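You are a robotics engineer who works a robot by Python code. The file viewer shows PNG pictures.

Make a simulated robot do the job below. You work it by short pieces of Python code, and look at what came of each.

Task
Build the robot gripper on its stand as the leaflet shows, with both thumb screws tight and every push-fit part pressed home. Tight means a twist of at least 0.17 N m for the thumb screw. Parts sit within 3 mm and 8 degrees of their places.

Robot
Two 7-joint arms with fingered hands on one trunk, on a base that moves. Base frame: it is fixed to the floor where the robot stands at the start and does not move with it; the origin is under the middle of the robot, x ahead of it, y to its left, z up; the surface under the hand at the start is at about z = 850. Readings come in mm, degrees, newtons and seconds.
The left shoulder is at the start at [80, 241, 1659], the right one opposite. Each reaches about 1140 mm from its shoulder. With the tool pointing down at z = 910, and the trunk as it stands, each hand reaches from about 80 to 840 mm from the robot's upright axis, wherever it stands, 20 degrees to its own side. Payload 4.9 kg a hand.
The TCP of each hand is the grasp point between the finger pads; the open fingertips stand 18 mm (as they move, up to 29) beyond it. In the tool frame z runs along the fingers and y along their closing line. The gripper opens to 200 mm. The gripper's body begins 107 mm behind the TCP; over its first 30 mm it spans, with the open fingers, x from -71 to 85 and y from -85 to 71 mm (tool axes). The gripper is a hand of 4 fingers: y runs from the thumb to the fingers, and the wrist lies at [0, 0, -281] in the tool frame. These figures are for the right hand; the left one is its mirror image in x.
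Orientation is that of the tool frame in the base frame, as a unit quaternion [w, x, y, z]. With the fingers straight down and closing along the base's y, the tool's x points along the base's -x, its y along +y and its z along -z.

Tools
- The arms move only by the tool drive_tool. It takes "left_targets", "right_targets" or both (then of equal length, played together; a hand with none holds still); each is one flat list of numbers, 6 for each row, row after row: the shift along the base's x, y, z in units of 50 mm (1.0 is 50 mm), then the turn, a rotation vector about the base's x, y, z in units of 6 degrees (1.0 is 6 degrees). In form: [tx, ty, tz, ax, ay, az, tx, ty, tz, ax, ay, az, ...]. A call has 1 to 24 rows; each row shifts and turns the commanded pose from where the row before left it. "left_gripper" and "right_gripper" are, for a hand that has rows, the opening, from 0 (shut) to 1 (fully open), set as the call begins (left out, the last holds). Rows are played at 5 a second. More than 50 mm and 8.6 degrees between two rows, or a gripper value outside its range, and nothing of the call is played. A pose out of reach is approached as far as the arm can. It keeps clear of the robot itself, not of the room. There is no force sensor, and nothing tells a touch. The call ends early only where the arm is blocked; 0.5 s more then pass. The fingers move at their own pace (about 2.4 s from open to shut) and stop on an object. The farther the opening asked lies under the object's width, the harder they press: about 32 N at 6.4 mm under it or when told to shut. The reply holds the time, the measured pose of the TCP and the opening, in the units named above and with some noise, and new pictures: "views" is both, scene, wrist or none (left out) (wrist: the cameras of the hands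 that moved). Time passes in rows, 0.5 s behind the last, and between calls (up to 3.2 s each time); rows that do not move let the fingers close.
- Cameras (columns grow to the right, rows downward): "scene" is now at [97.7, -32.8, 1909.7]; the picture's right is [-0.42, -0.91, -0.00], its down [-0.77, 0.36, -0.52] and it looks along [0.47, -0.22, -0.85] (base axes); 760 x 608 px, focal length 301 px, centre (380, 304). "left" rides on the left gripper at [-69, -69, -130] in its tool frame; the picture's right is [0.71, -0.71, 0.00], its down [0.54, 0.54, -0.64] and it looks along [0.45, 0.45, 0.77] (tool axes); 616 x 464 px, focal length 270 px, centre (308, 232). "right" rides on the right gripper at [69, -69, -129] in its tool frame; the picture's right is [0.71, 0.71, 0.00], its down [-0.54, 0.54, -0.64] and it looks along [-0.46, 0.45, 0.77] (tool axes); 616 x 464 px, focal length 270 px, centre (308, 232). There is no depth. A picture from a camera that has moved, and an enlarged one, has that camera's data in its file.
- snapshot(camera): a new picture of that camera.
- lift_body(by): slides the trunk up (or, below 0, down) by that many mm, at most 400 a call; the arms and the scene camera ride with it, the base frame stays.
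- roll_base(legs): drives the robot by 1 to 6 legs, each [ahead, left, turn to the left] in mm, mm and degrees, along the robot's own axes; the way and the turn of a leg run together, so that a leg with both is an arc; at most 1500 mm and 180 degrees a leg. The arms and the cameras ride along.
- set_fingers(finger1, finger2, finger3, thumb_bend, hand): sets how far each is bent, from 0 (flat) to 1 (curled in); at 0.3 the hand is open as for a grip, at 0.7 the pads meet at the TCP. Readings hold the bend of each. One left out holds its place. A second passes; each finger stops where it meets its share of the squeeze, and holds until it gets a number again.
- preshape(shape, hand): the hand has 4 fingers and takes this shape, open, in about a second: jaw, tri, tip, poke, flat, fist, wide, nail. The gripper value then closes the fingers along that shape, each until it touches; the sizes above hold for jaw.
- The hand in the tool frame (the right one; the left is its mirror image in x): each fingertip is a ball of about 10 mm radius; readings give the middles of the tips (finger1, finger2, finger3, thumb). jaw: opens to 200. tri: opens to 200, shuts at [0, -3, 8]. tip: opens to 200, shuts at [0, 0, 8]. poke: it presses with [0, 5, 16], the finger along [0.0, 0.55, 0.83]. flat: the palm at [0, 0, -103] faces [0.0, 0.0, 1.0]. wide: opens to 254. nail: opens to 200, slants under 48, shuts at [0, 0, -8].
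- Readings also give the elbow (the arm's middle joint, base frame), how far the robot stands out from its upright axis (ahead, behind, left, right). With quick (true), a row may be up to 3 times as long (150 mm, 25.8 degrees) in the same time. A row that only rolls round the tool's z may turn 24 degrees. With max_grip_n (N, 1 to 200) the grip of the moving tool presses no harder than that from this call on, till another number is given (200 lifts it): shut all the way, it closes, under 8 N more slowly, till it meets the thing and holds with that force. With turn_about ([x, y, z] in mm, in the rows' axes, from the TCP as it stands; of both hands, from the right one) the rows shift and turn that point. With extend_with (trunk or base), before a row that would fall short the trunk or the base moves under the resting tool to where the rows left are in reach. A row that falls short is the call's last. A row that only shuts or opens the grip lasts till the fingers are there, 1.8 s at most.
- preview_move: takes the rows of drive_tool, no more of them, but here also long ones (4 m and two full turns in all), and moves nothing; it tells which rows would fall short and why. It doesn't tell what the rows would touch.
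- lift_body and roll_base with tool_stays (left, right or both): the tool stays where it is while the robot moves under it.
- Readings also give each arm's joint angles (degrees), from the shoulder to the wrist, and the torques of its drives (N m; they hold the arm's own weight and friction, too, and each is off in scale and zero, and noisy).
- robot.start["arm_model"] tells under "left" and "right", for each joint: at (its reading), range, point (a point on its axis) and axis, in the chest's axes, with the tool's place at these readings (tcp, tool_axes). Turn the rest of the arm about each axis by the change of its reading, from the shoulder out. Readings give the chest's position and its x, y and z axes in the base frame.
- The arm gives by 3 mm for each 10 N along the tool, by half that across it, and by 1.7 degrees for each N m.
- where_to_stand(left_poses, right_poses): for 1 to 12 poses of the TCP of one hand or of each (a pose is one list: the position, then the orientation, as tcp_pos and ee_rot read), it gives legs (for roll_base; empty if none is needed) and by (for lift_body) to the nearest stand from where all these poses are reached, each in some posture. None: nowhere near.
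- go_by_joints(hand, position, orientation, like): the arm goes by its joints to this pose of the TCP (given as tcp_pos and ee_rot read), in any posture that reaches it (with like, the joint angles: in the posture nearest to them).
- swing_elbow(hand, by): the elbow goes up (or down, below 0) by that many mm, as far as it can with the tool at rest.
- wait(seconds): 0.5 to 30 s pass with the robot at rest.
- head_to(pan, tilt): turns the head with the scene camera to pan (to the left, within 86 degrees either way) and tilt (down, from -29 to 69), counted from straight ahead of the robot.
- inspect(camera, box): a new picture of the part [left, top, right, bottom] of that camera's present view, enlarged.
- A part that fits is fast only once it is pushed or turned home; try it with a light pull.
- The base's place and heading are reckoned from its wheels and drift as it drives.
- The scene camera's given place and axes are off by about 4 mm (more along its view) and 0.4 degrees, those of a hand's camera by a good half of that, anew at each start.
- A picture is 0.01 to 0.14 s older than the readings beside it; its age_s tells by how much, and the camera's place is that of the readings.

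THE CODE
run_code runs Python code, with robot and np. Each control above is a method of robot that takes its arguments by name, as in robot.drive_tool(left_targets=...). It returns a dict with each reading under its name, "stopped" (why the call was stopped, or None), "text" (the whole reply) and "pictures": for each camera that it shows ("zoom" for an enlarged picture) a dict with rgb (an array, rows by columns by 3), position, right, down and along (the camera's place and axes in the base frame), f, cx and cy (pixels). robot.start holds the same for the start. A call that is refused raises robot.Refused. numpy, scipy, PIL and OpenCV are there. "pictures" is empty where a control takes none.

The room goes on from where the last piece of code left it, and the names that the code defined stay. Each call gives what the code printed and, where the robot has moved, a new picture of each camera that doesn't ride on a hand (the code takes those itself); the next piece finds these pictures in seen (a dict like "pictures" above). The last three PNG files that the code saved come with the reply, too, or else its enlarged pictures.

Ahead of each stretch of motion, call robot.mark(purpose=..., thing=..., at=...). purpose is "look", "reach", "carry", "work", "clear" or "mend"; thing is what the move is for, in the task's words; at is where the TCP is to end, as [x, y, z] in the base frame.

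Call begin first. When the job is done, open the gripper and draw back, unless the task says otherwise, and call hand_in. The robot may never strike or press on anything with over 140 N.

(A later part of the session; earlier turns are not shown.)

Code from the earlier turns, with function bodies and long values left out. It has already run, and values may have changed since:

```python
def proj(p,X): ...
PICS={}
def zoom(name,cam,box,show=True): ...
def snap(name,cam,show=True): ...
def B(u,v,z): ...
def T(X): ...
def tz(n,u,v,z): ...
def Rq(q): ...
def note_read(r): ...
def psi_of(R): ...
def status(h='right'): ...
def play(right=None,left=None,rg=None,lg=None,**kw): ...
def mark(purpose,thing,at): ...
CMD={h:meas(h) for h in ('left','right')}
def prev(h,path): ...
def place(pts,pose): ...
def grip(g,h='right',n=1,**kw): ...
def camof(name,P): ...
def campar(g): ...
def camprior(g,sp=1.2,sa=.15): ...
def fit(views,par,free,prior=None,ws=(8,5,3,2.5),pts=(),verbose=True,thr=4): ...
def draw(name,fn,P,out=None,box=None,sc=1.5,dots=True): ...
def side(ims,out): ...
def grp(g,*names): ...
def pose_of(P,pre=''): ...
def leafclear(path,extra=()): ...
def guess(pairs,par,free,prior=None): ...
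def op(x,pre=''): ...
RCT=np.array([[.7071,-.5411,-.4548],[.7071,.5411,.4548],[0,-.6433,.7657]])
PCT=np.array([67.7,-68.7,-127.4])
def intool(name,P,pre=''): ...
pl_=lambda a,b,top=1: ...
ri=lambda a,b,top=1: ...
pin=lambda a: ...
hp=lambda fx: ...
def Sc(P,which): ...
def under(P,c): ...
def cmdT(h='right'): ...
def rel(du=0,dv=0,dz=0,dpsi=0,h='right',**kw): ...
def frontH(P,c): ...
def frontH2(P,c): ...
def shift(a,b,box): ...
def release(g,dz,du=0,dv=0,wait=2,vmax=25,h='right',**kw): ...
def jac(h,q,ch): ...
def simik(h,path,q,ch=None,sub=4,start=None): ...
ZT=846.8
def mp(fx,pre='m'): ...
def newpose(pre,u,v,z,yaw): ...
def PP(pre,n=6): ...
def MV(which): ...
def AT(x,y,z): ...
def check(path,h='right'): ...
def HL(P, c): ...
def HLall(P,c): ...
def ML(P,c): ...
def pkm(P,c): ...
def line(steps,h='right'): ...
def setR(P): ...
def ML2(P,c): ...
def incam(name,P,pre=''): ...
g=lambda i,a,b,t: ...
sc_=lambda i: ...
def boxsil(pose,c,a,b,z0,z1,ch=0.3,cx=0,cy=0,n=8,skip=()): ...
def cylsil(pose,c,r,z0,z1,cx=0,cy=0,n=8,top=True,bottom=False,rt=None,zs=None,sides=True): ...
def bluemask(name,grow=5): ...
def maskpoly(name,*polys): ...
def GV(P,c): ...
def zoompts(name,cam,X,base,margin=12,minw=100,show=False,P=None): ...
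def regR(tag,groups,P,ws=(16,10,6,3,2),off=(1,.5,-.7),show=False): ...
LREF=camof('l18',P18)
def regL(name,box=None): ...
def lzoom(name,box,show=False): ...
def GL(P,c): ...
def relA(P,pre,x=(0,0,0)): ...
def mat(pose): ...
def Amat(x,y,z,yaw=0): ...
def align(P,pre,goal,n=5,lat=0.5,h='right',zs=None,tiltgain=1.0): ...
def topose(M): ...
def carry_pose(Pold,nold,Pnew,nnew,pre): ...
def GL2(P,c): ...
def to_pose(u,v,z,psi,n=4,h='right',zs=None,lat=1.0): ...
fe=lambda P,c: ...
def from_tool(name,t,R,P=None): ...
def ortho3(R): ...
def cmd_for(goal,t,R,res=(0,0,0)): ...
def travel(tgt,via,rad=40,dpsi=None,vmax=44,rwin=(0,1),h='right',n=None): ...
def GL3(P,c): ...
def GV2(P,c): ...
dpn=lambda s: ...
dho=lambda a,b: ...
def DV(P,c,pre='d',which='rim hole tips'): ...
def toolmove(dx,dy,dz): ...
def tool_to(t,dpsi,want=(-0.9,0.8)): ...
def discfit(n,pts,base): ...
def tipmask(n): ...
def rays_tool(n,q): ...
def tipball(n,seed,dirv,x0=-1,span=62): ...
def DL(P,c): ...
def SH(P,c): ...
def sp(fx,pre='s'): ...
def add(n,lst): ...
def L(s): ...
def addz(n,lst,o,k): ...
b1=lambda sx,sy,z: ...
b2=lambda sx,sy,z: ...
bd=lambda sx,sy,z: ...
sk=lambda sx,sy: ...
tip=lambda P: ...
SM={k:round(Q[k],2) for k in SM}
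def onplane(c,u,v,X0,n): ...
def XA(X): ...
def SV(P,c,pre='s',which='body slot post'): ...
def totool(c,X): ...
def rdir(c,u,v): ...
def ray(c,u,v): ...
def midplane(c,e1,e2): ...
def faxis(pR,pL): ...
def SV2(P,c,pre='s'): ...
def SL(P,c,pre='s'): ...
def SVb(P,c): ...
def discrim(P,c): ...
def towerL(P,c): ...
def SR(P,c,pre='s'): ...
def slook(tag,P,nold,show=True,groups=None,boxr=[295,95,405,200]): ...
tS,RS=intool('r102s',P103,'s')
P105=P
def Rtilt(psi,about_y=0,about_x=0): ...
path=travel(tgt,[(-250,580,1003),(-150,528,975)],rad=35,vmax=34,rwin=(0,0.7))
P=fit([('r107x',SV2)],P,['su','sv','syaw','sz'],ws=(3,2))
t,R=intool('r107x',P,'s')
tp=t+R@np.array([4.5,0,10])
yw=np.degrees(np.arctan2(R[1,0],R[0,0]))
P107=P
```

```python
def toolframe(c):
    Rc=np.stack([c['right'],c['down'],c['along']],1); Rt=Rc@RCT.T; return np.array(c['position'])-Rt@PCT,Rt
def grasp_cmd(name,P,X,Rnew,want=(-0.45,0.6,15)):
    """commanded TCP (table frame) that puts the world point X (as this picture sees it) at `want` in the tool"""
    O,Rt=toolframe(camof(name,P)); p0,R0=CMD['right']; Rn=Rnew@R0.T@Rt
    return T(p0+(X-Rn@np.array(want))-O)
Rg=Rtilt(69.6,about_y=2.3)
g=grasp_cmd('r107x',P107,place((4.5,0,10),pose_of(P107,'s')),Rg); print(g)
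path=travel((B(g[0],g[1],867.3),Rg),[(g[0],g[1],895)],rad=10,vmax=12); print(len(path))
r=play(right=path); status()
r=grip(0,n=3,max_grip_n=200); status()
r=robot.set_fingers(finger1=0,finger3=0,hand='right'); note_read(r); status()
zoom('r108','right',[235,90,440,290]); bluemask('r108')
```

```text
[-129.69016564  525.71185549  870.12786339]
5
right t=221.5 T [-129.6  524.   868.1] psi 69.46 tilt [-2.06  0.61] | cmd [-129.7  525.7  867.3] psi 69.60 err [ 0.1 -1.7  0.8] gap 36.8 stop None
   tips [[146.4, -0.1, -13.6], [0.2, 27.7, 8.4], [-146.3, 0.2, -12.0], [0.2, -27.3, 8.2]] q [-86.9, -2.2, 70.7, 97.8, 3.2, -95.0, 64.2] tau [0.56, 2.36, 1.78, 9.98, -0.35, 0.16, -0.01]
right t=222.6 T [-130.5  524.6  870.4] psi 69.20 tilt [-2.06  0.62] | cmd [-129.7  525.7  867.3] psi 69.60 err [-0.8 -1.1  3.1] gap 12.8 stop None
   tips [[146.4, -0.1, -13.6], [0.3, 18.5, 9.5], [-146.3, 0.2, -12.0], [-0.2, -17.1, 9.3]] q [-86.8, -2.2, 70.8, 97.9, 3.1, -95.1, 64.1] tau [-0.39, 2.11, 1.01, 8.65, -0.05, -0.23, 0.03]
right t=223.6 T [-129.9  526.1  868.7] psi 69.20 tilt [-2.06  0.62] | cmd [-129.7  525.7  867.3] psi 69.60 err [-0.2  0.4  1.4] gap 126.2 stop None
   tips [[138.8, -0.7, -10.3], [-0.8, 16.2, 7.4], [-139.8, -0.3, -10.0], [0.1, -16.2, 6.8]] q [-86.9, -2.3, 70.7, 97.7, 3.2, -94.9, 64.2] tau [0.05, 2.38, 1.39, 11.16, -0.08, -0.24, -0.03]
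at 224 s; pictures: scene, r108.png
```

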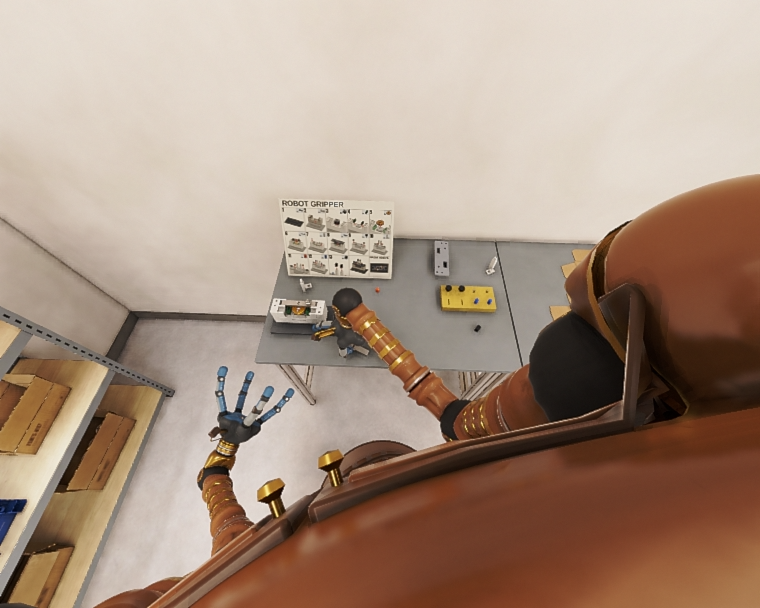

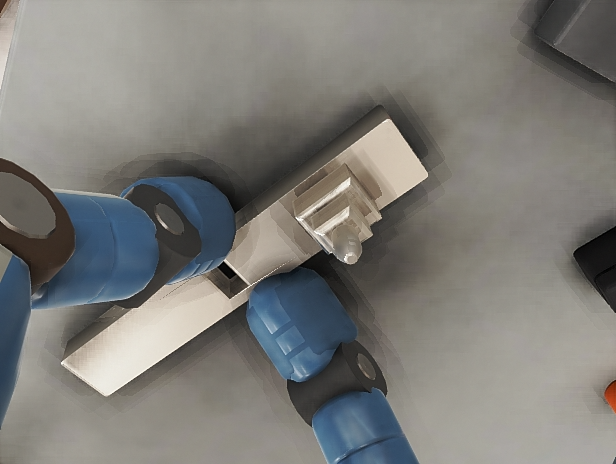

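```python
mark('carry','slider',AT(-4.5,-13.5,86))
r=play(right=line([(0,0,3),(0,0,5),(0,0,6)])); status()
zoom('r109','right',[235,90,440,290]); bluemask('r109')
q=proj(LREF|{'f':270,'cx':308,'cy':232},B(-129,525,870)); print(q)
lzoom('l109',[q[0]-55,q[1]-45,q[0]+55,q[1]+38],show=True); bluemask('l109')
```

```text
right t=224.7 T [-129.2  525.9  881.5] psi 69.20 tilt [-2.06  0.62] | cmd [-129.7  525.7  881.3] psi 69.60 err [0.5 0.1 0.2] gap 125.5 stop None
   tips [[138.8, -0.7, -10.3], [1.5, 9.7, 4.4], [-139.8, -0.3, -10.0], [0.5, -11.6, 3.5]] q [-86.5, -2.1, 70.5, 99.5, 3.0, -96.7, 64.1] tau [0.3, 3.6, 1.36, 12.81, 0.05, -0.13, -0.04]
[448.60231325 176.3737194 ]
    left shift [-2.64  1.21  0.99]
at 225 s; pictures: scene, r109.png, l109.png
```

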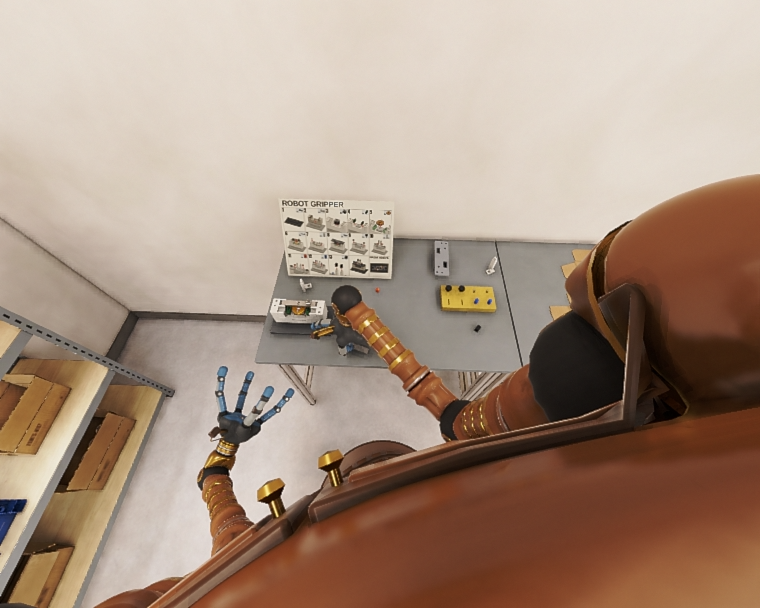

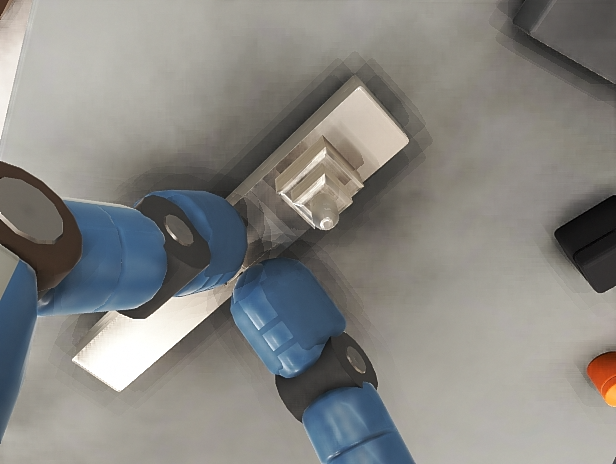

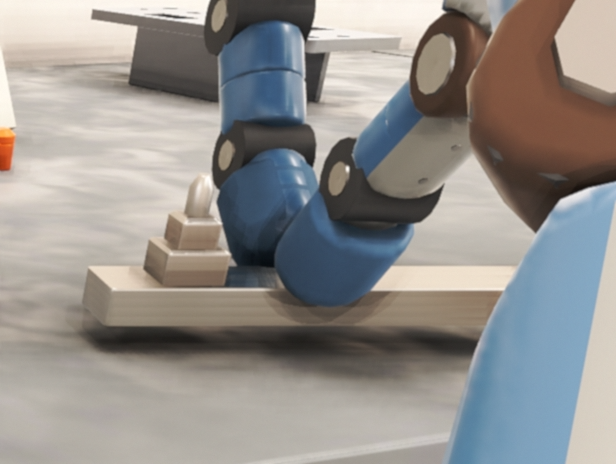

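```python
r=robot.wait(seconds=0.8); note_read(r); status()
zoom('r110','right',[235,90,440,290],show=False); bluemask('r110'); print(shift('r109','r110',(275,125,370,235)),shift('r109','r110',(75,330,160,395)))
lzoom('l110',[q[0]-55,q[1]-45,q[0]+55,q[1]+38]); bluemask('l110')
P=dict(P107); P.update(campar('G3')); grp('G3','l110'); P['sz']+=8
pairs=[]
add('r110',[((327,223),tip),((360,87),bd(1,1,1)),((410,141),bd(1,-1,1)),((120,393),bd(-1,-1,1)),((71,360),bd(-1,1,1)),((356,75),bd(1,1,0))])
add('l110',[((203,174),tip),((110,291),bd(1,1,1)),((105,325),bd(1,1,0)),((87,267),bd(1,-1,1)),((83,301),bd(1,-1,0))])
P=guess(pairs,P,PP('s')+['G3_x','G3_y','G3_z'],camprior('G3',1.5,.1))
P=fit([('r110',SV2),('l110',SL)],P,PP('s')+['G3_x','G3_y','G3_z'],camprior('G3',1.5,.1),ws=(3,2),pts=[p for p in pairs if p[3] is not None][:1])
side([draw('r110',SV2,P,sc=1),draw('l110',SL,P,sc=1)],'f110')
tS,RS=intool('r110',P,'s'); print(tS.round(2),RS.round(3)); P110=P
```

```text
right t=225.5 T [-129.2  525.9  881.5] psi 69.20 tilt [-2.06  0.62] | cmd [-129.7  525.7  881.3] psi 69.60 err [0.5 0.1 0.2] gap 125.5 stop None
   tips [[138.8, -0.7, -10.3], [1.5, 9.7, 4.4], [-139.8, -0.3, -10.0], [0.5, -11.6, 3.5]] q [-86.5, -2.1, 70.5, 99.4, 3.0, -96.7, 64.1] tau [-0.07, 3.74, 1.5, 12.59, -0.07, -0.07, -0.04]
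[0.01 0.   1.  ] [-0.05 -0.02  1.  ]
    left shift [-2.38  0.79  0.99]
guess {'su': -126.37, 'sv': 521.98, 'sz': 855.73, 'syaw': 159.62, 'srx': -3.75, 'sry': 1.07, 'G3_x': 0.09, 'G3_y': 0.2, 'G3_z': 0.89} rms 0.93
Traceback (most recent call last):
  File "code178", line 9, in <module>
    P=fit([('r110',SV2),('l110',SL)],P,PP('s')+['G3_x','G3_y','G3_z'],camprior('G3',1.5,.1),ws=(3,2),pts=[p for p in pairs if p[3] is not None][:1])
ValueError: not enough values to unpack (expected 5, got 4)
at 225 s; pictures: scene, 586_zoom.png, 587_zoom.png, 588_zoom.png
```

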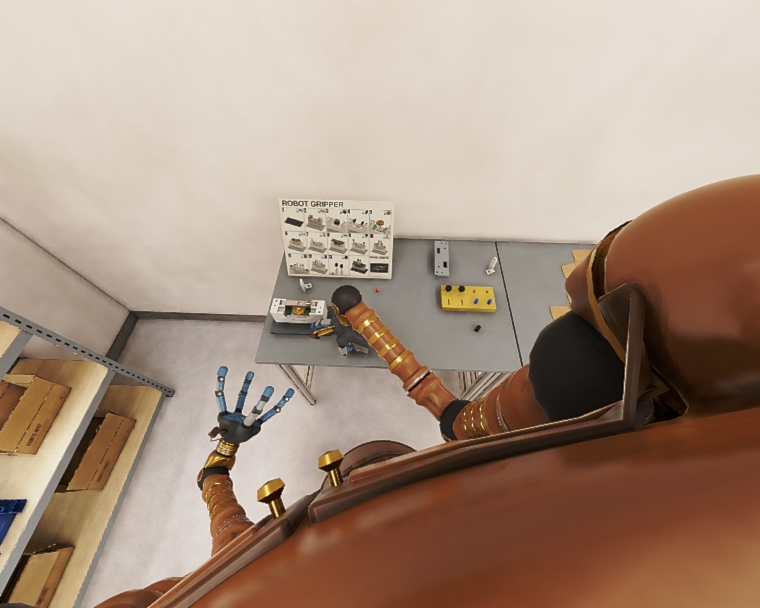

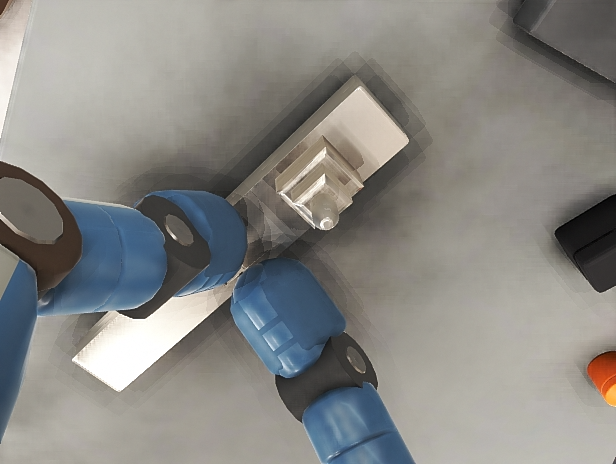

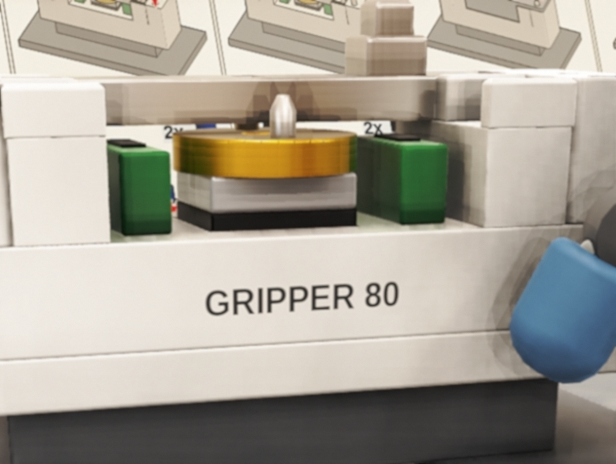

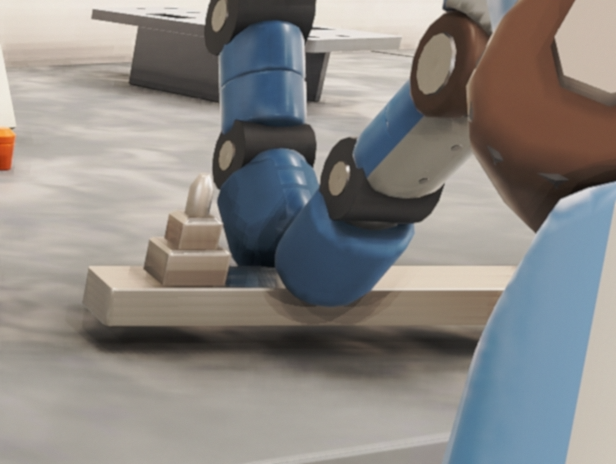

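```python
P=fit([('r110',SV2),('l110',SL)],P,PP('s')+['G3_x','G3_y','G3_z'],camprior('G3',1.5,.1),ws=(3,2),pts=[p+(0.7,) for p in pairs])
side([draw('r110',SV2,P,sc=1),draw('l110',SL,P,sc=1)],'f110')
tS,RS=intool('r110',P,'s'); print(tS.round(2),RS.round(3)); P110=P
goal=Amat(0,-13.5,68.5+5,180)
tgt=cmd_for(goal,tS,RS,res=(1.0,1.0,0)); e=T(tgt[0]); print(e,psi_of(tgt[1]),T(tgt[1][:,2]))
path=travel(tgt,[(-140,524,925),(-250,545,e[2]+5),(e[0],580,e[2]+5)],rad=30,vmax=28,rwin=(0.0,0.55)); check(path)
for p,R in path: print(T(p).round(0),round(psi_of(R)),'f1',T(p+R@np.array([142,0,-5])).round(0))
print(prev('right',path))
```

```text
su=-126.99(0.10), sv=521.65(0.10), sz=856.65(0.18), syaw=159.91(0.10), srx=-3.73(0.27), sry=0.42(0.09), G3_x=0.41(0.50), G3_y=0.20(1.26), G3_z=2.14(0.38)
    ['r110 52/84 med 0.18', 'l110 29/50 med 0.25']
[-5.6  -2.64 27.37] [[ 0.999 -0.015  0.043]
 [-0.012 -0.997 -0.068]
 [ 0.044  0.068 -0.997]]
[-322.40489475  615.70074588  979.7393121 ] 88.95237563201736 [-0.04466653 -0.06736069 -0.99672837]
rows 13 q end [-52.  38.  55.  73. -27. -98.  28.] min margin [ 21.  65.  75.  45. 137.   8. 111.] max step 7.0 leaf 192.5
[-131.  525.  888.] 71 f1 [-266.  571.  899.]
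[-135.  525.  903.] 74 f1 [-272.  563.  914.]
[-148.  526.  923.] 78 f1 [-286.  557.  933.]
[-168.  529.  939.] 81 f1 [-307.  553.  950.]
[-190.  534.  952.] 84 f1 [-331.  550.  963.]
[-213.  538.  965.] 87 f1 [-354.  546.  976.]
[-236.  543.  976.] 89 f1 [-378.  546.  987.]
[-260.  551.  983.] 89 f1 [-402.  554.  994.]
[-284.  561.  985.] 89 f1 [-426.  565.  996.]
[-307.  574.  984.] 89 f1 [-448.  578.  996.]
[-319.  594.  983.] 89 f1 [-461.  597.  994.]
[-322.  609.  981.] 89 f1 [-464.  612.  992.]
[-322.  616.  980.] 89 f1 [-464.  619.  991.]
every row is in reach
at 225 s; pictures: scene, f110.png
```

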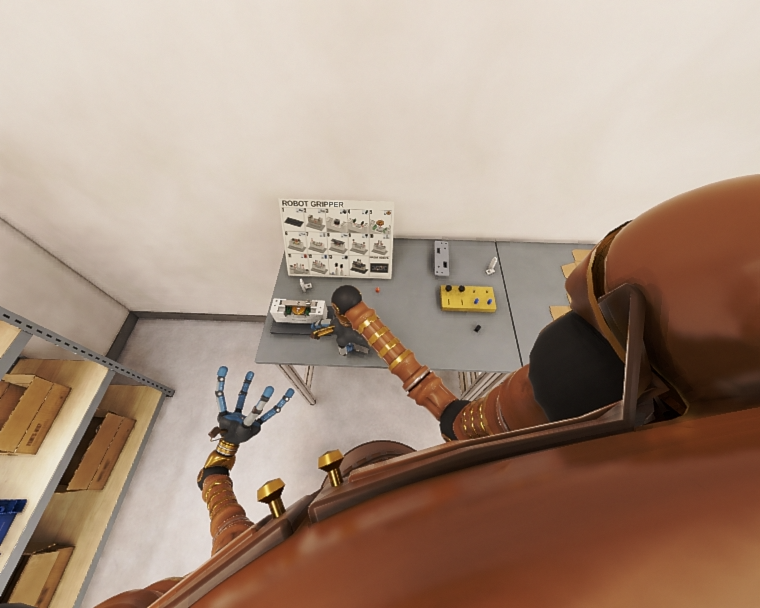

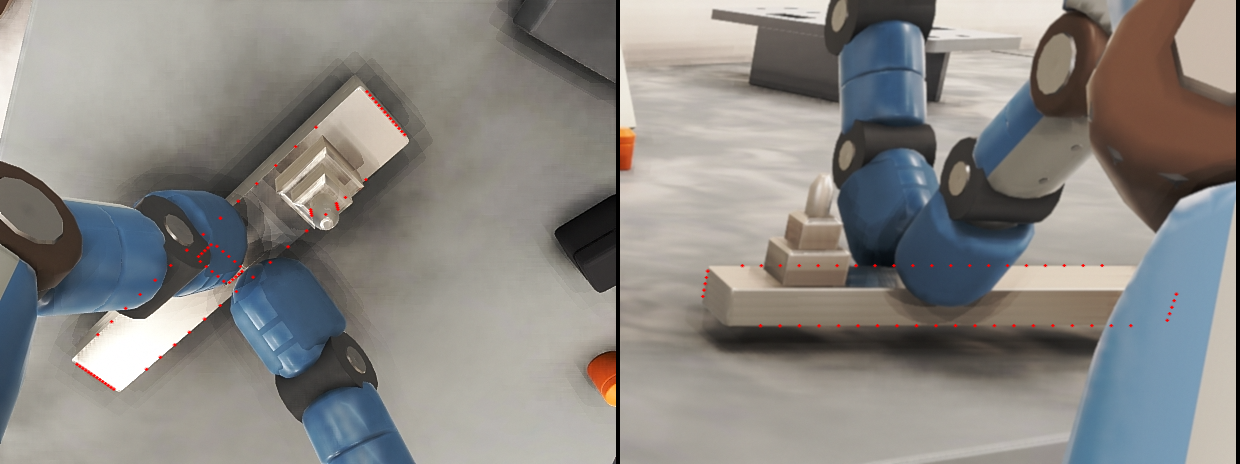

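```python
tgt=cmd_for(goal,tS,RS,res=(-0.5,1.0,0.3)); e=T(tgt[0])
path=travel(tgt,[(-140,524,925),(-250,545,e[2]+5),(e[0],580,e[2]+5)],rad=30,vmax=28,rwin=(0.0,0.55))
r=play(right=path); status()
snap('r111','right'); zoom('r111s','right',[235,90,440,290],show=False); bluemask('r111s'); print(shift('r110','r111s',(295,160,350,235)))
lzoom('l111',[235,95,375,175],show=True); bluemask('l111')
```

```text
right t=228.4 T [-321.2  616.9  979.2] psi 88.84 tilt [-2.59 -3.91] | cmd [-320.9  615.7  979.4] psi 88.95 err [-0.3  1.2 -0.2] gap 125.5 stop None
   tips [[138.8, -0.7, -10.3], [1.2, 10.2, 2.8], [-139.8, -0.3, -10.0], [0.5, -12.6, 5.7]] q [-52.2, 38.0, 55.8, 73.9, -26.6, -98.7, 27.8] tau [-0.6, 27.22, -7.19, 10.66, 0.16, -0.22, -0.02]
[-0.22 -3.12  0.77]
    left shift [-1.9  -0.08  0.99]
at 228 s; pictures: scene, r111.png, l111.png
```

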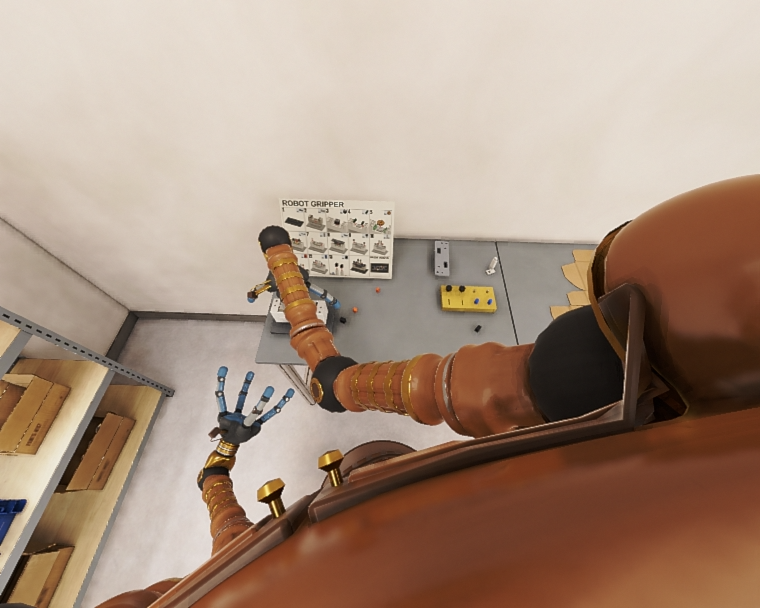

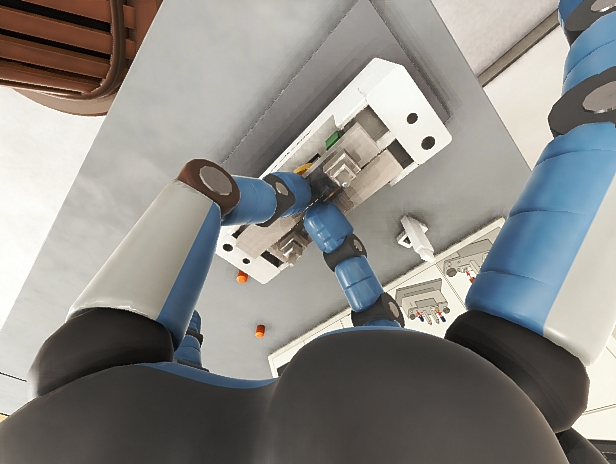

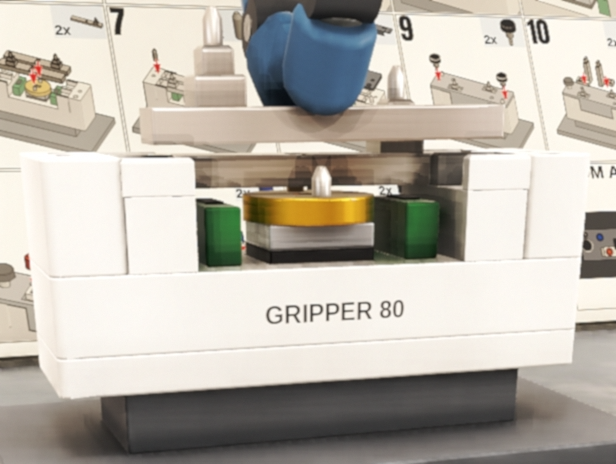

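```python
P=dict(P105); P.update(SM)
P=regR('r112',['smm bgm','smp bgp',towerL],P,off=(2,1.5,-1),show=False)
zoom('r112a','right',[295,110,385,205],show=False); zoom('r112b','right',[220,185,310,275],show=False); grp('R','r112a','r112b'); bluemask('r112a'); bluemask('r112b')
P.update(zip(PP('s'),from_tool('r112a',tS,RS,P))); print('pred',relA(P,'s'),[round(P[k],2) for k in PP('s')[3:]])
lzoom('l112a',[258,92,308,130]); lzoom('l112b',[305,100,355,138]); bluemask('l112a'); bluemask('l112b')
side([draw('r112a',SR,P,sc=1),draw('r112b',SR,P,sc=1)],'f112'); side([draw('l112a',SL,P,sc=1),draw('l112b',SL,P,sc=1)],'f112b'); P112=P
```

```text
R_x=-0.10(0.32), R_y=-3.12(0.30), R_z=-1.30(0.23), R_a=-0.23(0.10), R_b=0.17(0.09), R_c=0.49(0.04)
    ['r112_0 40/40 med 0.03', 'r112_1 40/40 med 0.22', 'r112_2 15/15 med 0.21']
    cam corr T [ 2.82  1.33 -1.3 ]
pred [  1.51 -12.07  73.15] [-179.84, 0.09, 0.25]
    left shift [-1.9  -0.08  0.99]
    left shift [-1.9  -0.08  0.99]
at 228 s; pictures: f112.png, f112b.png
```

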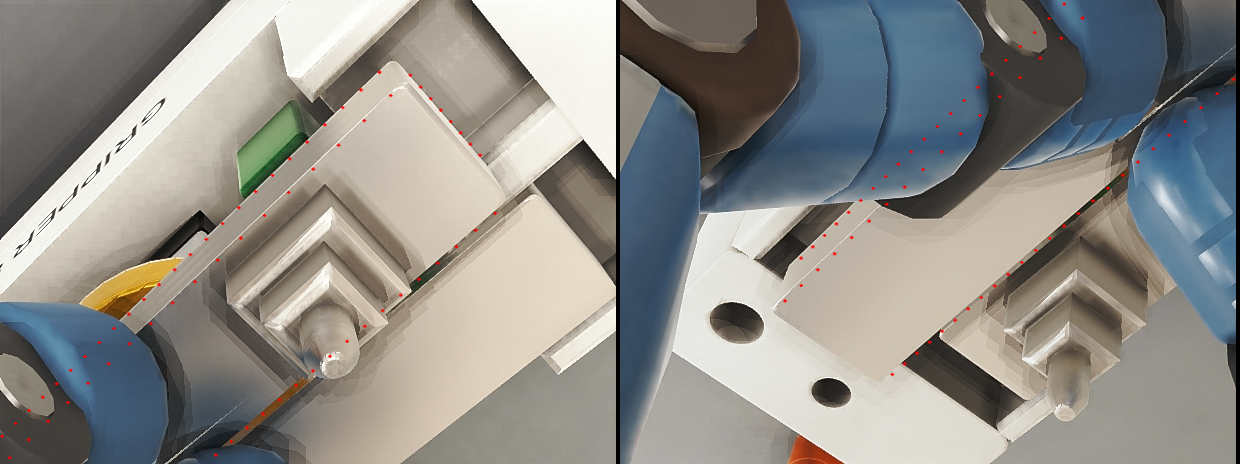

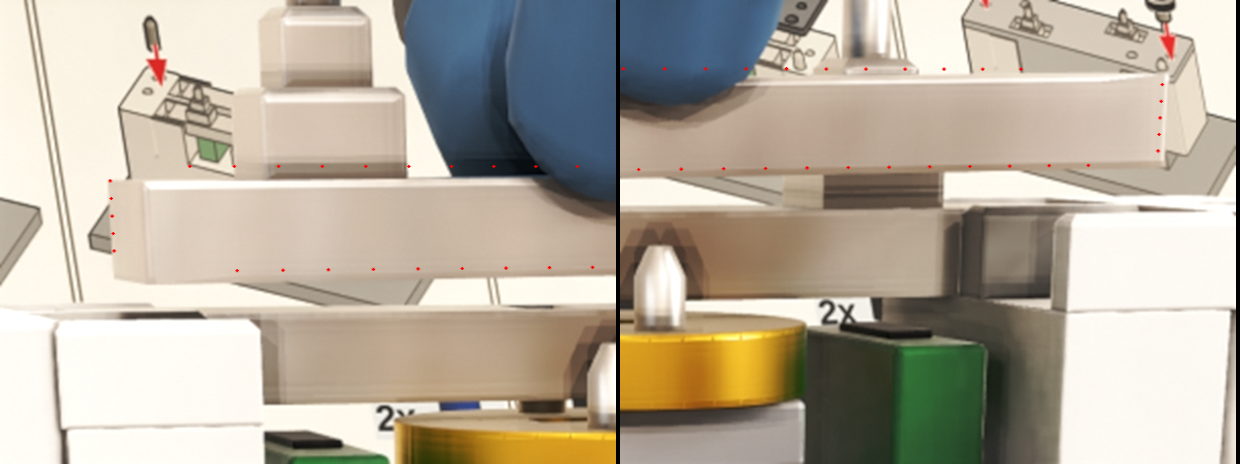

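```python
P=dict(P112); P['sz']-=0.9; P['su']+=0.3
pairs=[]
add('r112a',[((334,363),tip),((329,186),b1(1,1,0)),((329,221),b1(1,1,1)),((329,272),b2(1,1,1)),((226,302),b1(-1,1,1))])
P=guess(pairs,P,['srx','sv'],{'sv':(P['sv'],.5)})
P=fit([('r112a',SR),('r112b',SR),('l112a',SL),('l112b',SL)],P,PP('s'),ws=(8,5,3,2),pts=[p+(1.0,) for p in pairs])
print(relA(P,'s'),relA(P,'s',(-58,0,0)),relA(P,'s',(58,0,0)))
side([draw('r112a',SR,P,sc=1),draw('r112b',SR,P,sc=1)],'f112'); side([draw('l112a',SL,P,sc=1),draw('l112b',SL,P,sc=1)],'f112b'); P113=P
tS,RS=intool('r112a',P,'s'); print(tS.round(2),RS.round(3))
```

```text
guess {'srx': -1.9, 'sv': 614.64} rms 4.48
su=-315.34(0.03), sv=613.46(0.03), sz=951.16(0.03), syaw=-180.15(0.03), srx=0.31(0.14), sry=0.82(0.05)
    ['r112a 47/118 med 0.19', 'r112b 31/118 med 0.26', 'l112a 13/50 med 0.84', 'l112b 21/50 med 0.28']
[  1.74 -12.13  72.26] [ 59.73 -11.92  73.08] [-56.25 -12.34  71.43]
[-5.82 -2.67 28.28] [[ 0.998 -0.009  0.053]
 [-0.006 -0.998 -0.065]
 [ 0.054  0.064 -0.997]]
at 228 s; pictures: f112.png, f112b.png
```

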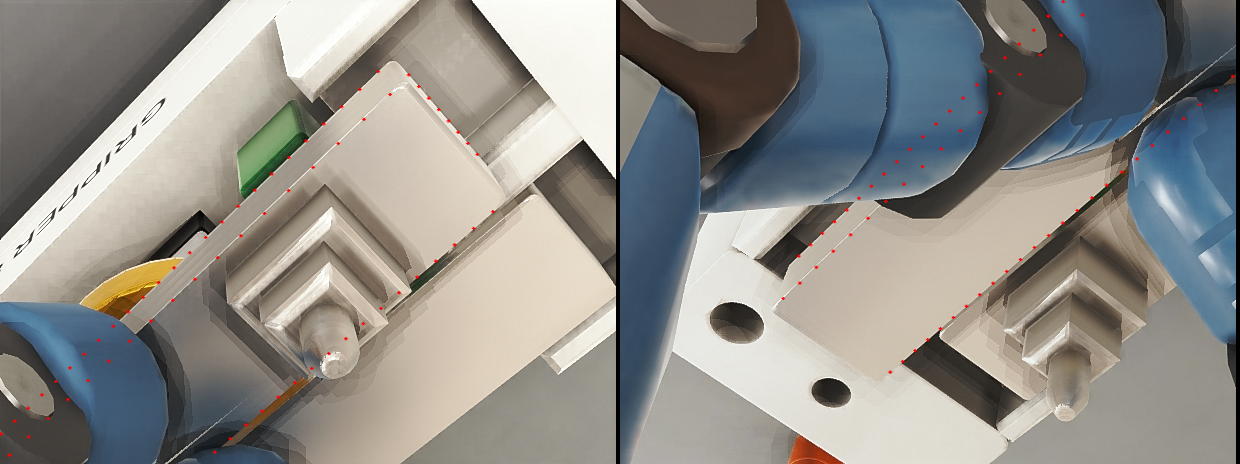

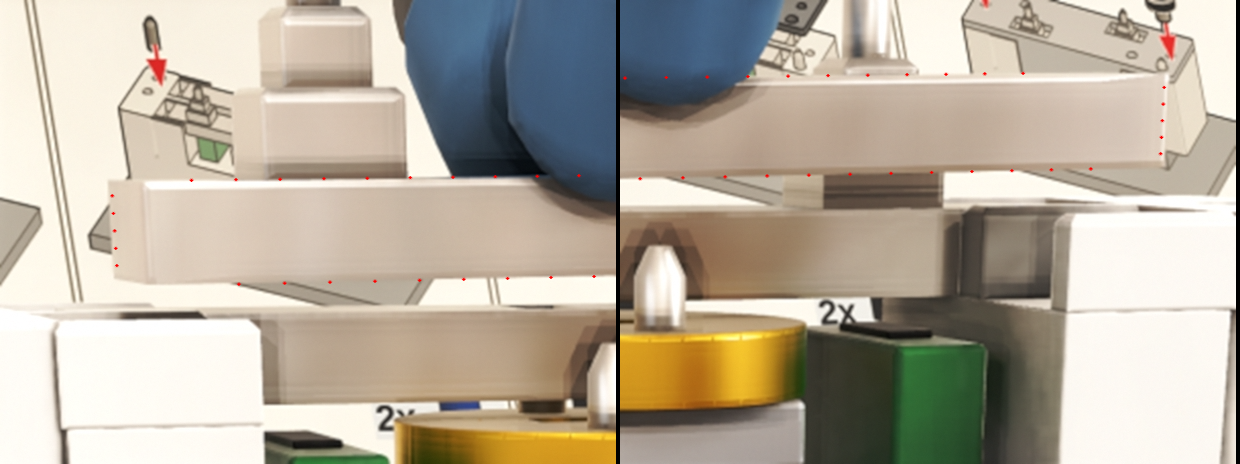

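```python
r=play(right=align(P113,'s',Amat(0,-13.5,69.8,180),n=3,lat=0.9)); status()
def look2(tag,P):
    P=regR('r'+tag,['smm bgm','smp bgp',towerL],P,off=(2,1.5,-1))
    a,b,la,lb=['r%sa'%tag,'r%sb'%tag,'l%sa'%tag,'l%sb'%tag]
    zoom(a,'right',[295,110,385,205],show=False); zoom(b,'right',[220,185,310,275],show=False); grp('R',a,b); bluemask(a); bluemask(b)
    P.update(zip(PP('s'),from_tool(a,tS,RS,P))); print('pred',relA(P,'s'),[round(P[k],2) for k in PP('s')[3:]])
    lzoom(la,[258,96,308,134]); lzoom(lb,[305,100,355,138]); bluemask(la); bluemask(lb)
    return P,(a,b,la,lb)
P,(a,b,la,lb)=look2('114',P113)
P=fit([(a,SR),(b,SR),(la,SL),(lb,SL)],P,PP('s'),{'srx':(P['srx'],.3)},ws=(4,3,2))
print(relA(P,'s'),relA(P,'s',(-58,0,0)),relA(P,'s',(58,0,0)))
side([draw(a,SR,P,sc=1),draw(b,SR,P,sc=1)],'f114'); side([draw(la,SL,P,sc=1),draw(lb,SL,P,sc=1)],'f114b'); P114=P
```

```text
align d [-1.75 -1.36 -2.46] rot [ 0.31  0.82 -0.21]
right t=230.0 T [-322.6  612.8  977.8] psi 88.75 tilt [-3.37 -3.42] | cmd [-322.2  614.2  977.1] psi 88.80 err [-0.3 -1.4  0.7] gap 125.5 stop None
   tips [[138.8, -0.7, -10.3], [1.2, 10.2, 2.8], [-139.8, -0.3, -10.0], [0.5, -12.6, 5.7]] q [-52.8, 37.4, 56.2, 74.6, -25.8, -98.1, 28.1] tau [0.33, 27.65, -7.59, 10.62, 0.14, -0.33, -0.07]
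R_x=-0.24(0.32), R_y=-2.98(0.30), R_z=-1.94(0.23), R_a=-0.24(0.10), R_b=0.15(0.09), R_c=0.52(0.04)
    ['r114_0 40/40 med 0.04', 'r114_1 40/40 med 0.09', 'r114_2 15/15 med 0.23']
    cam corr T [ 2.76  1.14 -1.94]
pred [ -0.21 -13.99  69.96] [179.56, -0.0, 0.02]
    left shift [-0.62  0.1   0.99]
    left shift [-0.62  0.12  0.99]
su=-317.28(0.03), sv=611.62(0.03), sz=948.90(0.03), syaw=179.53(0.03), srx=0.02(0.14), sry=0.12(0.06)
    ['r114a 44/118 med 0.24', 'r114b 32/118 med 0.26', 'l114a 14/50 med 1.13', 'l114b 20/50 med 0.38']
[ -0.19 -13.98  70.  ] [ 57.81 -14.09  70.11] [-58.19 -13.86  69.88]
at 230 s; pictures: scene, f114.png, f114b.png
```

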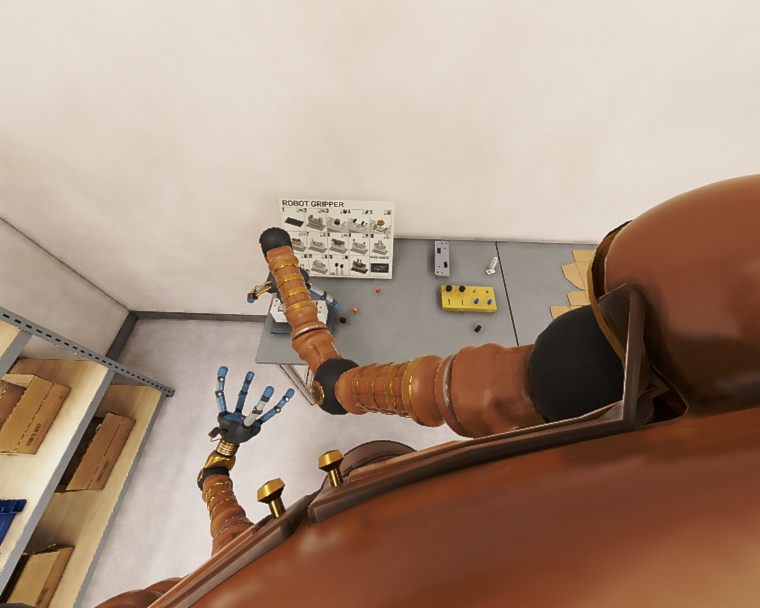

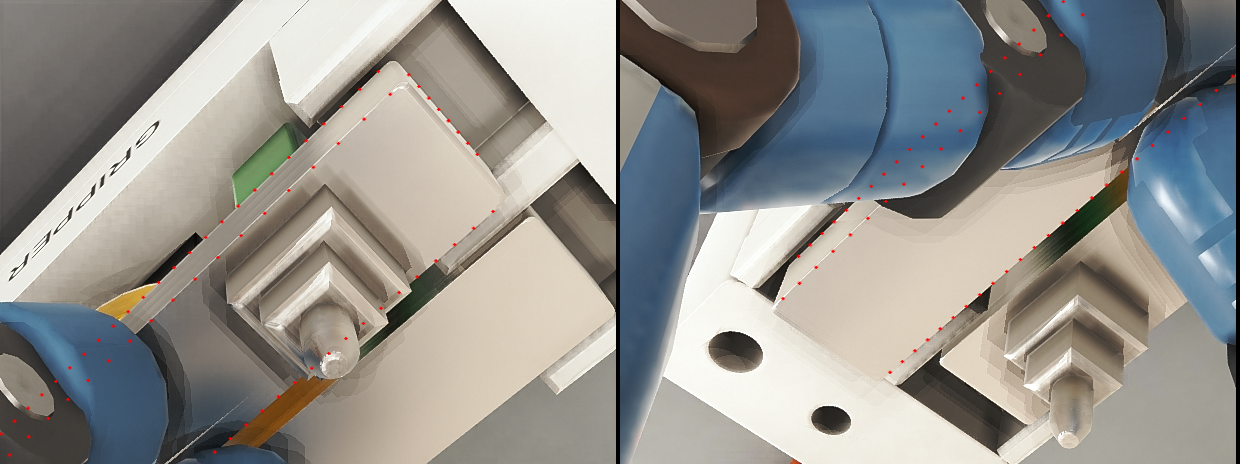

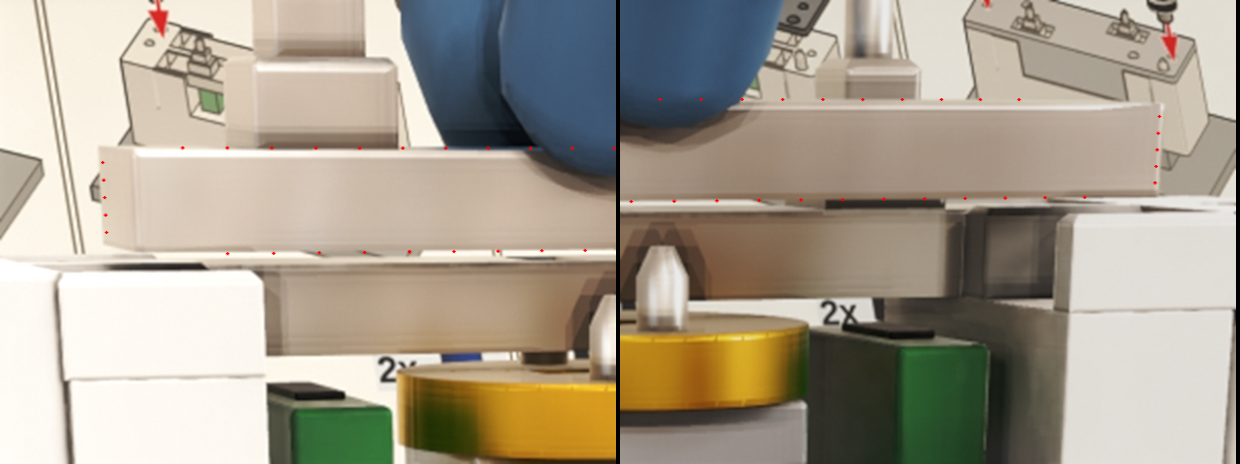

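```python
r=play(right=line([(0.15,0.5,-1.5),(0,0.1,-2),(0,0,-2.5),(0,0,-2.5),(0,0,-1.8)])); status()
P,(a,b,la,lb)=look2('115',P114)
lzoom('l115',[245,100,360,160],show=True)
side([draw(a,SR,P,sc=1),draw(b,SR,P,sc=1)],'f115'); P115=P
```

```text
right t=231.3 T [-321.6  614.6  965.5] psi 88.75 tilt [-3.37 -3.42] | cmd [-322.1  614.8  966.8] psi 88.80 err [ 0.5 -0.2 -1.3] gap 125.5 stop None
   tips [[138.8, -0.7, -10.3], [1.2, 10.2, 2.8], [-139.8, -0.3, -10.0], [0.5, -12.6, 5.7]] q [-52.5, 37.2, 56.2, 73.3, -25.6, -96.8, 28.4] tau [0.15, 27.64, -7.4, 10.9, 0.17, -0.27, -0.02]
R_x=-0.53(0.30), R_y=-3.73(0.28), R_z=-1.99(0.22), R_a=-0.27(0.10), R_b=0.16(0.09), R_c=0.50(0.04)
    ['r115_0 40/40 med 0.19', 'r115_1 40/40 med 0.17', 'r115_2 15/15 med 0.27']
    cam corr T [ 3.57  1.22 -1.99]
pred [ 5.000e-02 -1.334e+01  5.925e+01] [179.55, -0.03, 0.04]
    left shift [-0.64 -0.15  0.99]
    left shift [-0.64 -0.16  0.99]
    left shift [-0.64 -0.15  0.99]
at 231 s; pictures: scene, l115.png, f115.png
```

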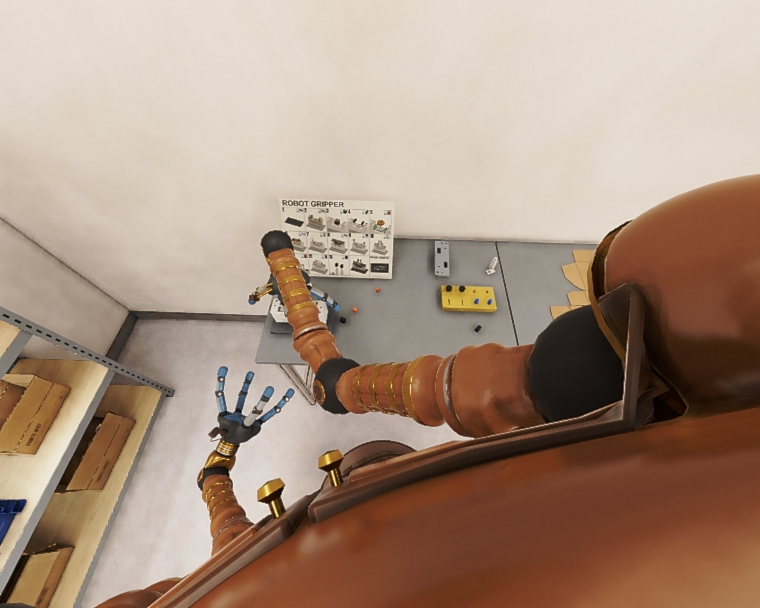

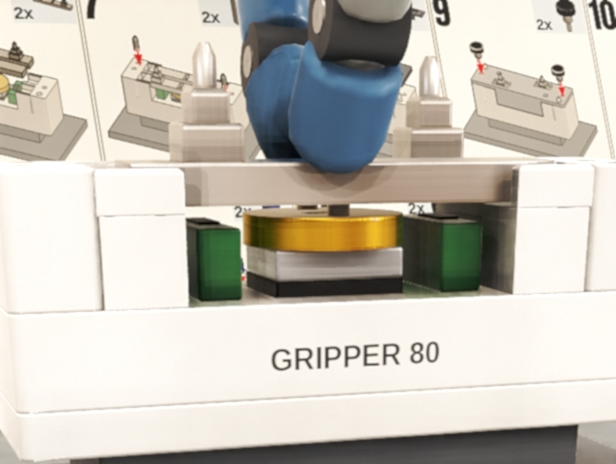

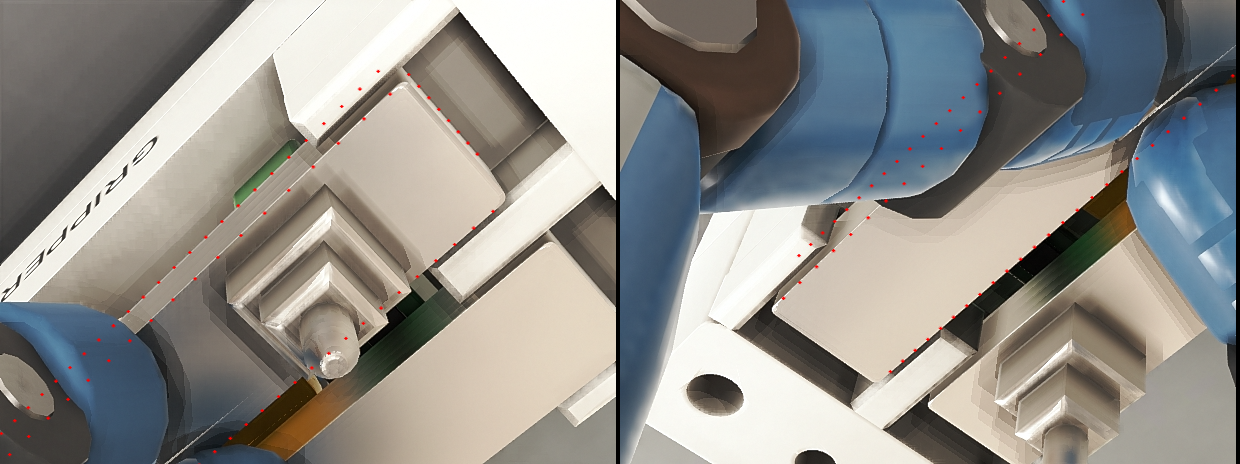

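```python
c0=cmdT()
mark('clear','slider',(c0[0],c0[1],1006))
r=play(right=line([(0,0,0),(0,0,2),(0,0,4),(0,0,10),(0,0,14),(0,0,9)]),rg=0.16); status()
lzoom('l116',[235,95,375,175],show=True)
snap('r116','right',show=False); zoom('r116z','right',[215,70,450,270])
print([k for k in PICS if not k.startswith('_')][:260])
```

```text
right t=233.8 T [-321.6  613.3 1006.7] psi 88.75 tilt [-3.37 -3.42] | cmd [-322.1  614.8 1005.8] psi 88.80 err [ 0.5 -1.5  0.9] gap 30.6 stop None
   tips [[146.2, 0.2, -13.3], [-0.4, 25.8, 9.8], [-146.1, 0.5, -13.4], [-0.8, -25.2, 7.6]] q [-53.0, 38.0, 55.2, 77.7, -26.1, -101.6, 27.8] tau [0.5, 26.88, -7.27, 9.85, -0.03, -0.35, -0.07]
    left shift [-0.7  -0.09  0.99]
['r0a', 'r0b', 'r0c', 's0', 'r0', 's_body', 'r_body', 'r_stand', 'l_stand', 's_stand', 'leaf2', 's_leaf', 'r_leaf', 's_wall', 'r1', 'r1_disc', 'r1_sl', 'r1_mot', 'r1_body', 'r1_tray', 'r2', 'r2_body', 'r2_tray', 'r2_sl', 's2_right', 's2_tray', 'r3', 'l3', 'l3_stand', 'l3_body', 'r3_body', 'l3_leafa', 'l3_leafb', 'l3_leafc', 'l3_hand', 'r3_cover', 'r4', 'r4a', 'r4b', 'r4c', 'l4', 'r5a', 'r5b', 'l5', 'r6', 'l6', 'r6a', 'r6b', 'r6s', 'r6f', 'l6b', 'l6s', 's6_right', 's6_tray', 'r7a', 'r7b', 'r7s', 'l7s', 'r8a', 'r8b', 'l8s', 'l8t', 'r8s', 'l9t', 'l10t', 'r11a', 'r11b', 'r12', 'l12s', 'r13', 'r13m', 's13', 's13_tray', 'r14m', 'r15m', 'r16', 'r16m', 'l16', 'r16h', 'r16g', 'l16s', 'r17m', 'l17', 'r18m', 'l18', 'r18h', 'r18g', 'l19', 'l20', 's21', 'r22', 'r22g', 'r22t', 'r22d', 'r22c', 'r23g', 'r24g', 'l24', 'r25g', 'r26g', 'r27g', 'r28g', 'r29g', 'r30g', 'l30', 'r31g', 'l31', 'r32g', 'l32', 'r33', 'r33g', 'l33', 'lref', 'r33_0', 'r33_1', 'r33_2', 'r34', 'r34_0', 'r34_1', 'r34_2', 'r34g', 'l34', 'r35', 'r35_0', 'r35_1', 'r35_2', 'r35g', 'l35', 'r36', 'r36_0', 'r36_1', 'r36_2', 'r36g',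 'l36', 'l37', 'l38', 'l39', 'l40', 'r41g', 'r42g', 'r43g', 'r44g', 'r45g', 'r46', 'r46_0', 'r46_1', 'r46_2', 'r46g', 'l46', 'r12z', 'r16hz', 'r16gz', 'r16mz', 'r18hz', 'r18gz', 'r18mz', 'r33_0z', 'r33_1z', 'r33_2z', 'r34_0z', 'r34_1z', 'r34_2z', 'r46_0z', 'r46_1z', 'r47', 'r47_0', 'r47_1', 'r47g', 'l47', 'r48', 'r48_0', 'r48_1', 'r48g', 'l48', 'l49', 'l50', 'l51', 's51', 'r52d', 'r53d', 'r54d', 'r55d', 'r56d', 'r57d', 'r58d', 'r59d', 'r60d', 'r60', 'r61d', 'r62d', 's62_tray', 'r63d', 'r64d', 'r65d', 's65', 'r66d', 'r67d', 'r68d', 'r69d', 'r70d', 'r71d', 'r72d', 'r73d', 'r73', 'r74d', 'r75d', 'l75', 'r75', 'r75_0', 'r75_1', 'r76d', 'l76', 'l80', 'r80', 's80', 'l81', 'r81', 'r82', 'r82_0', 'r82_1', 'r82d', 'l82', 'r83', 'r84a', 'r84b', 's84', 'l84', 'r85', 'r85z', 'r85y', 's85', 's85b', 'r86', 'r87', 's87', 'l87', 'r88', 'l88', 'l89', 'r90', 'r90y', 'r91', 'l91', 'r92', 'l92', 'r93', 'l93', 'r94', 'l94', 'r95', 'l95', 's95', 's96', 'r97', 'r97y', 'r97x', 'r98', 'l98', 'r99', 'l99']
at 234 s; pictures: scene, l116.png, r116z.png
```

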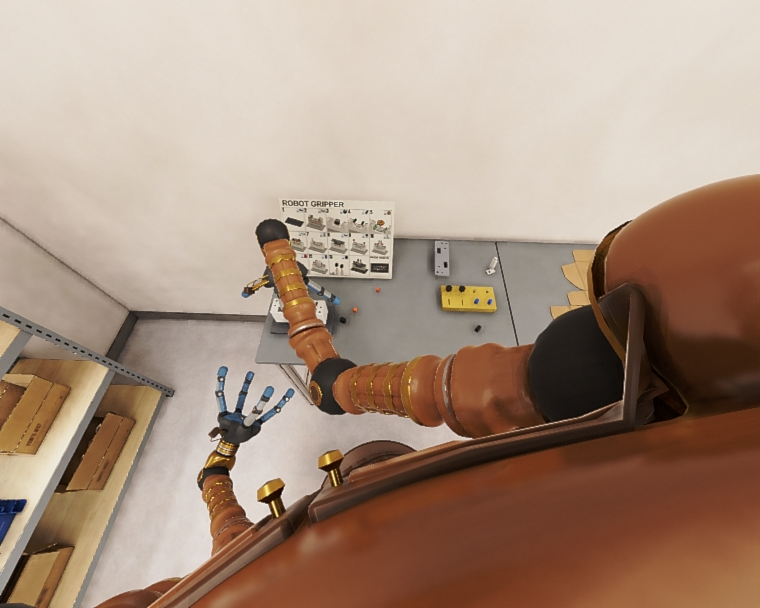

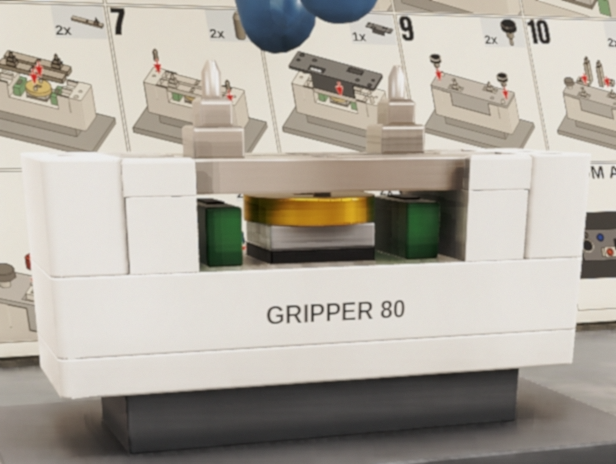

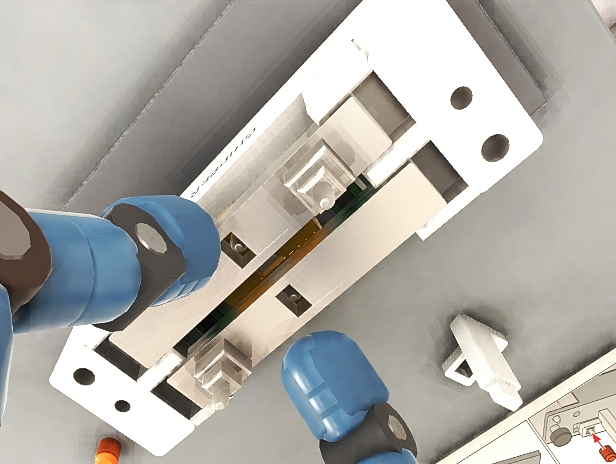

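```python
zoom('r116f','right',[365,190,435,260],show=False)
side([PICS[n]['rgb'] for n in ('r22t','r22d')],'old_t')
lzoom('l116a',[255,92,295,122]); lzoom('l116b',[285,90,345,135])
side([PICS[n]['rgb'] for n in ('l116a','l116b')],'leaf7')
zoom('s116','scene',[436,278,502,322])
for n in ('r22t','r22d','r1_tray','r2_tray','r22c','r41g','r23g'): print(n,T(np.array(PICS[n]['position'])).round(0),round(PICS[n]['f']))
```

```text
left shift [-0.71 -0.09  0.99]
    left shift [-0.71 -0.09  0.99]
r22t [ 291.  639. 1064.] 595
r22d [ 291.  639. 1064.] 1321
r1_tray [ 275.  530. 1180.] 1388
r2_tray [ 214.  640. 1114.] 965
r22c [ 291.  639. 1064.] 1321
r41g [ 205.  779. 1051.] 1110
r23g [ 290.  640. 1032.] 1110
at 234 s; pictures: old_t.png, leaf7.png, s116.png
```

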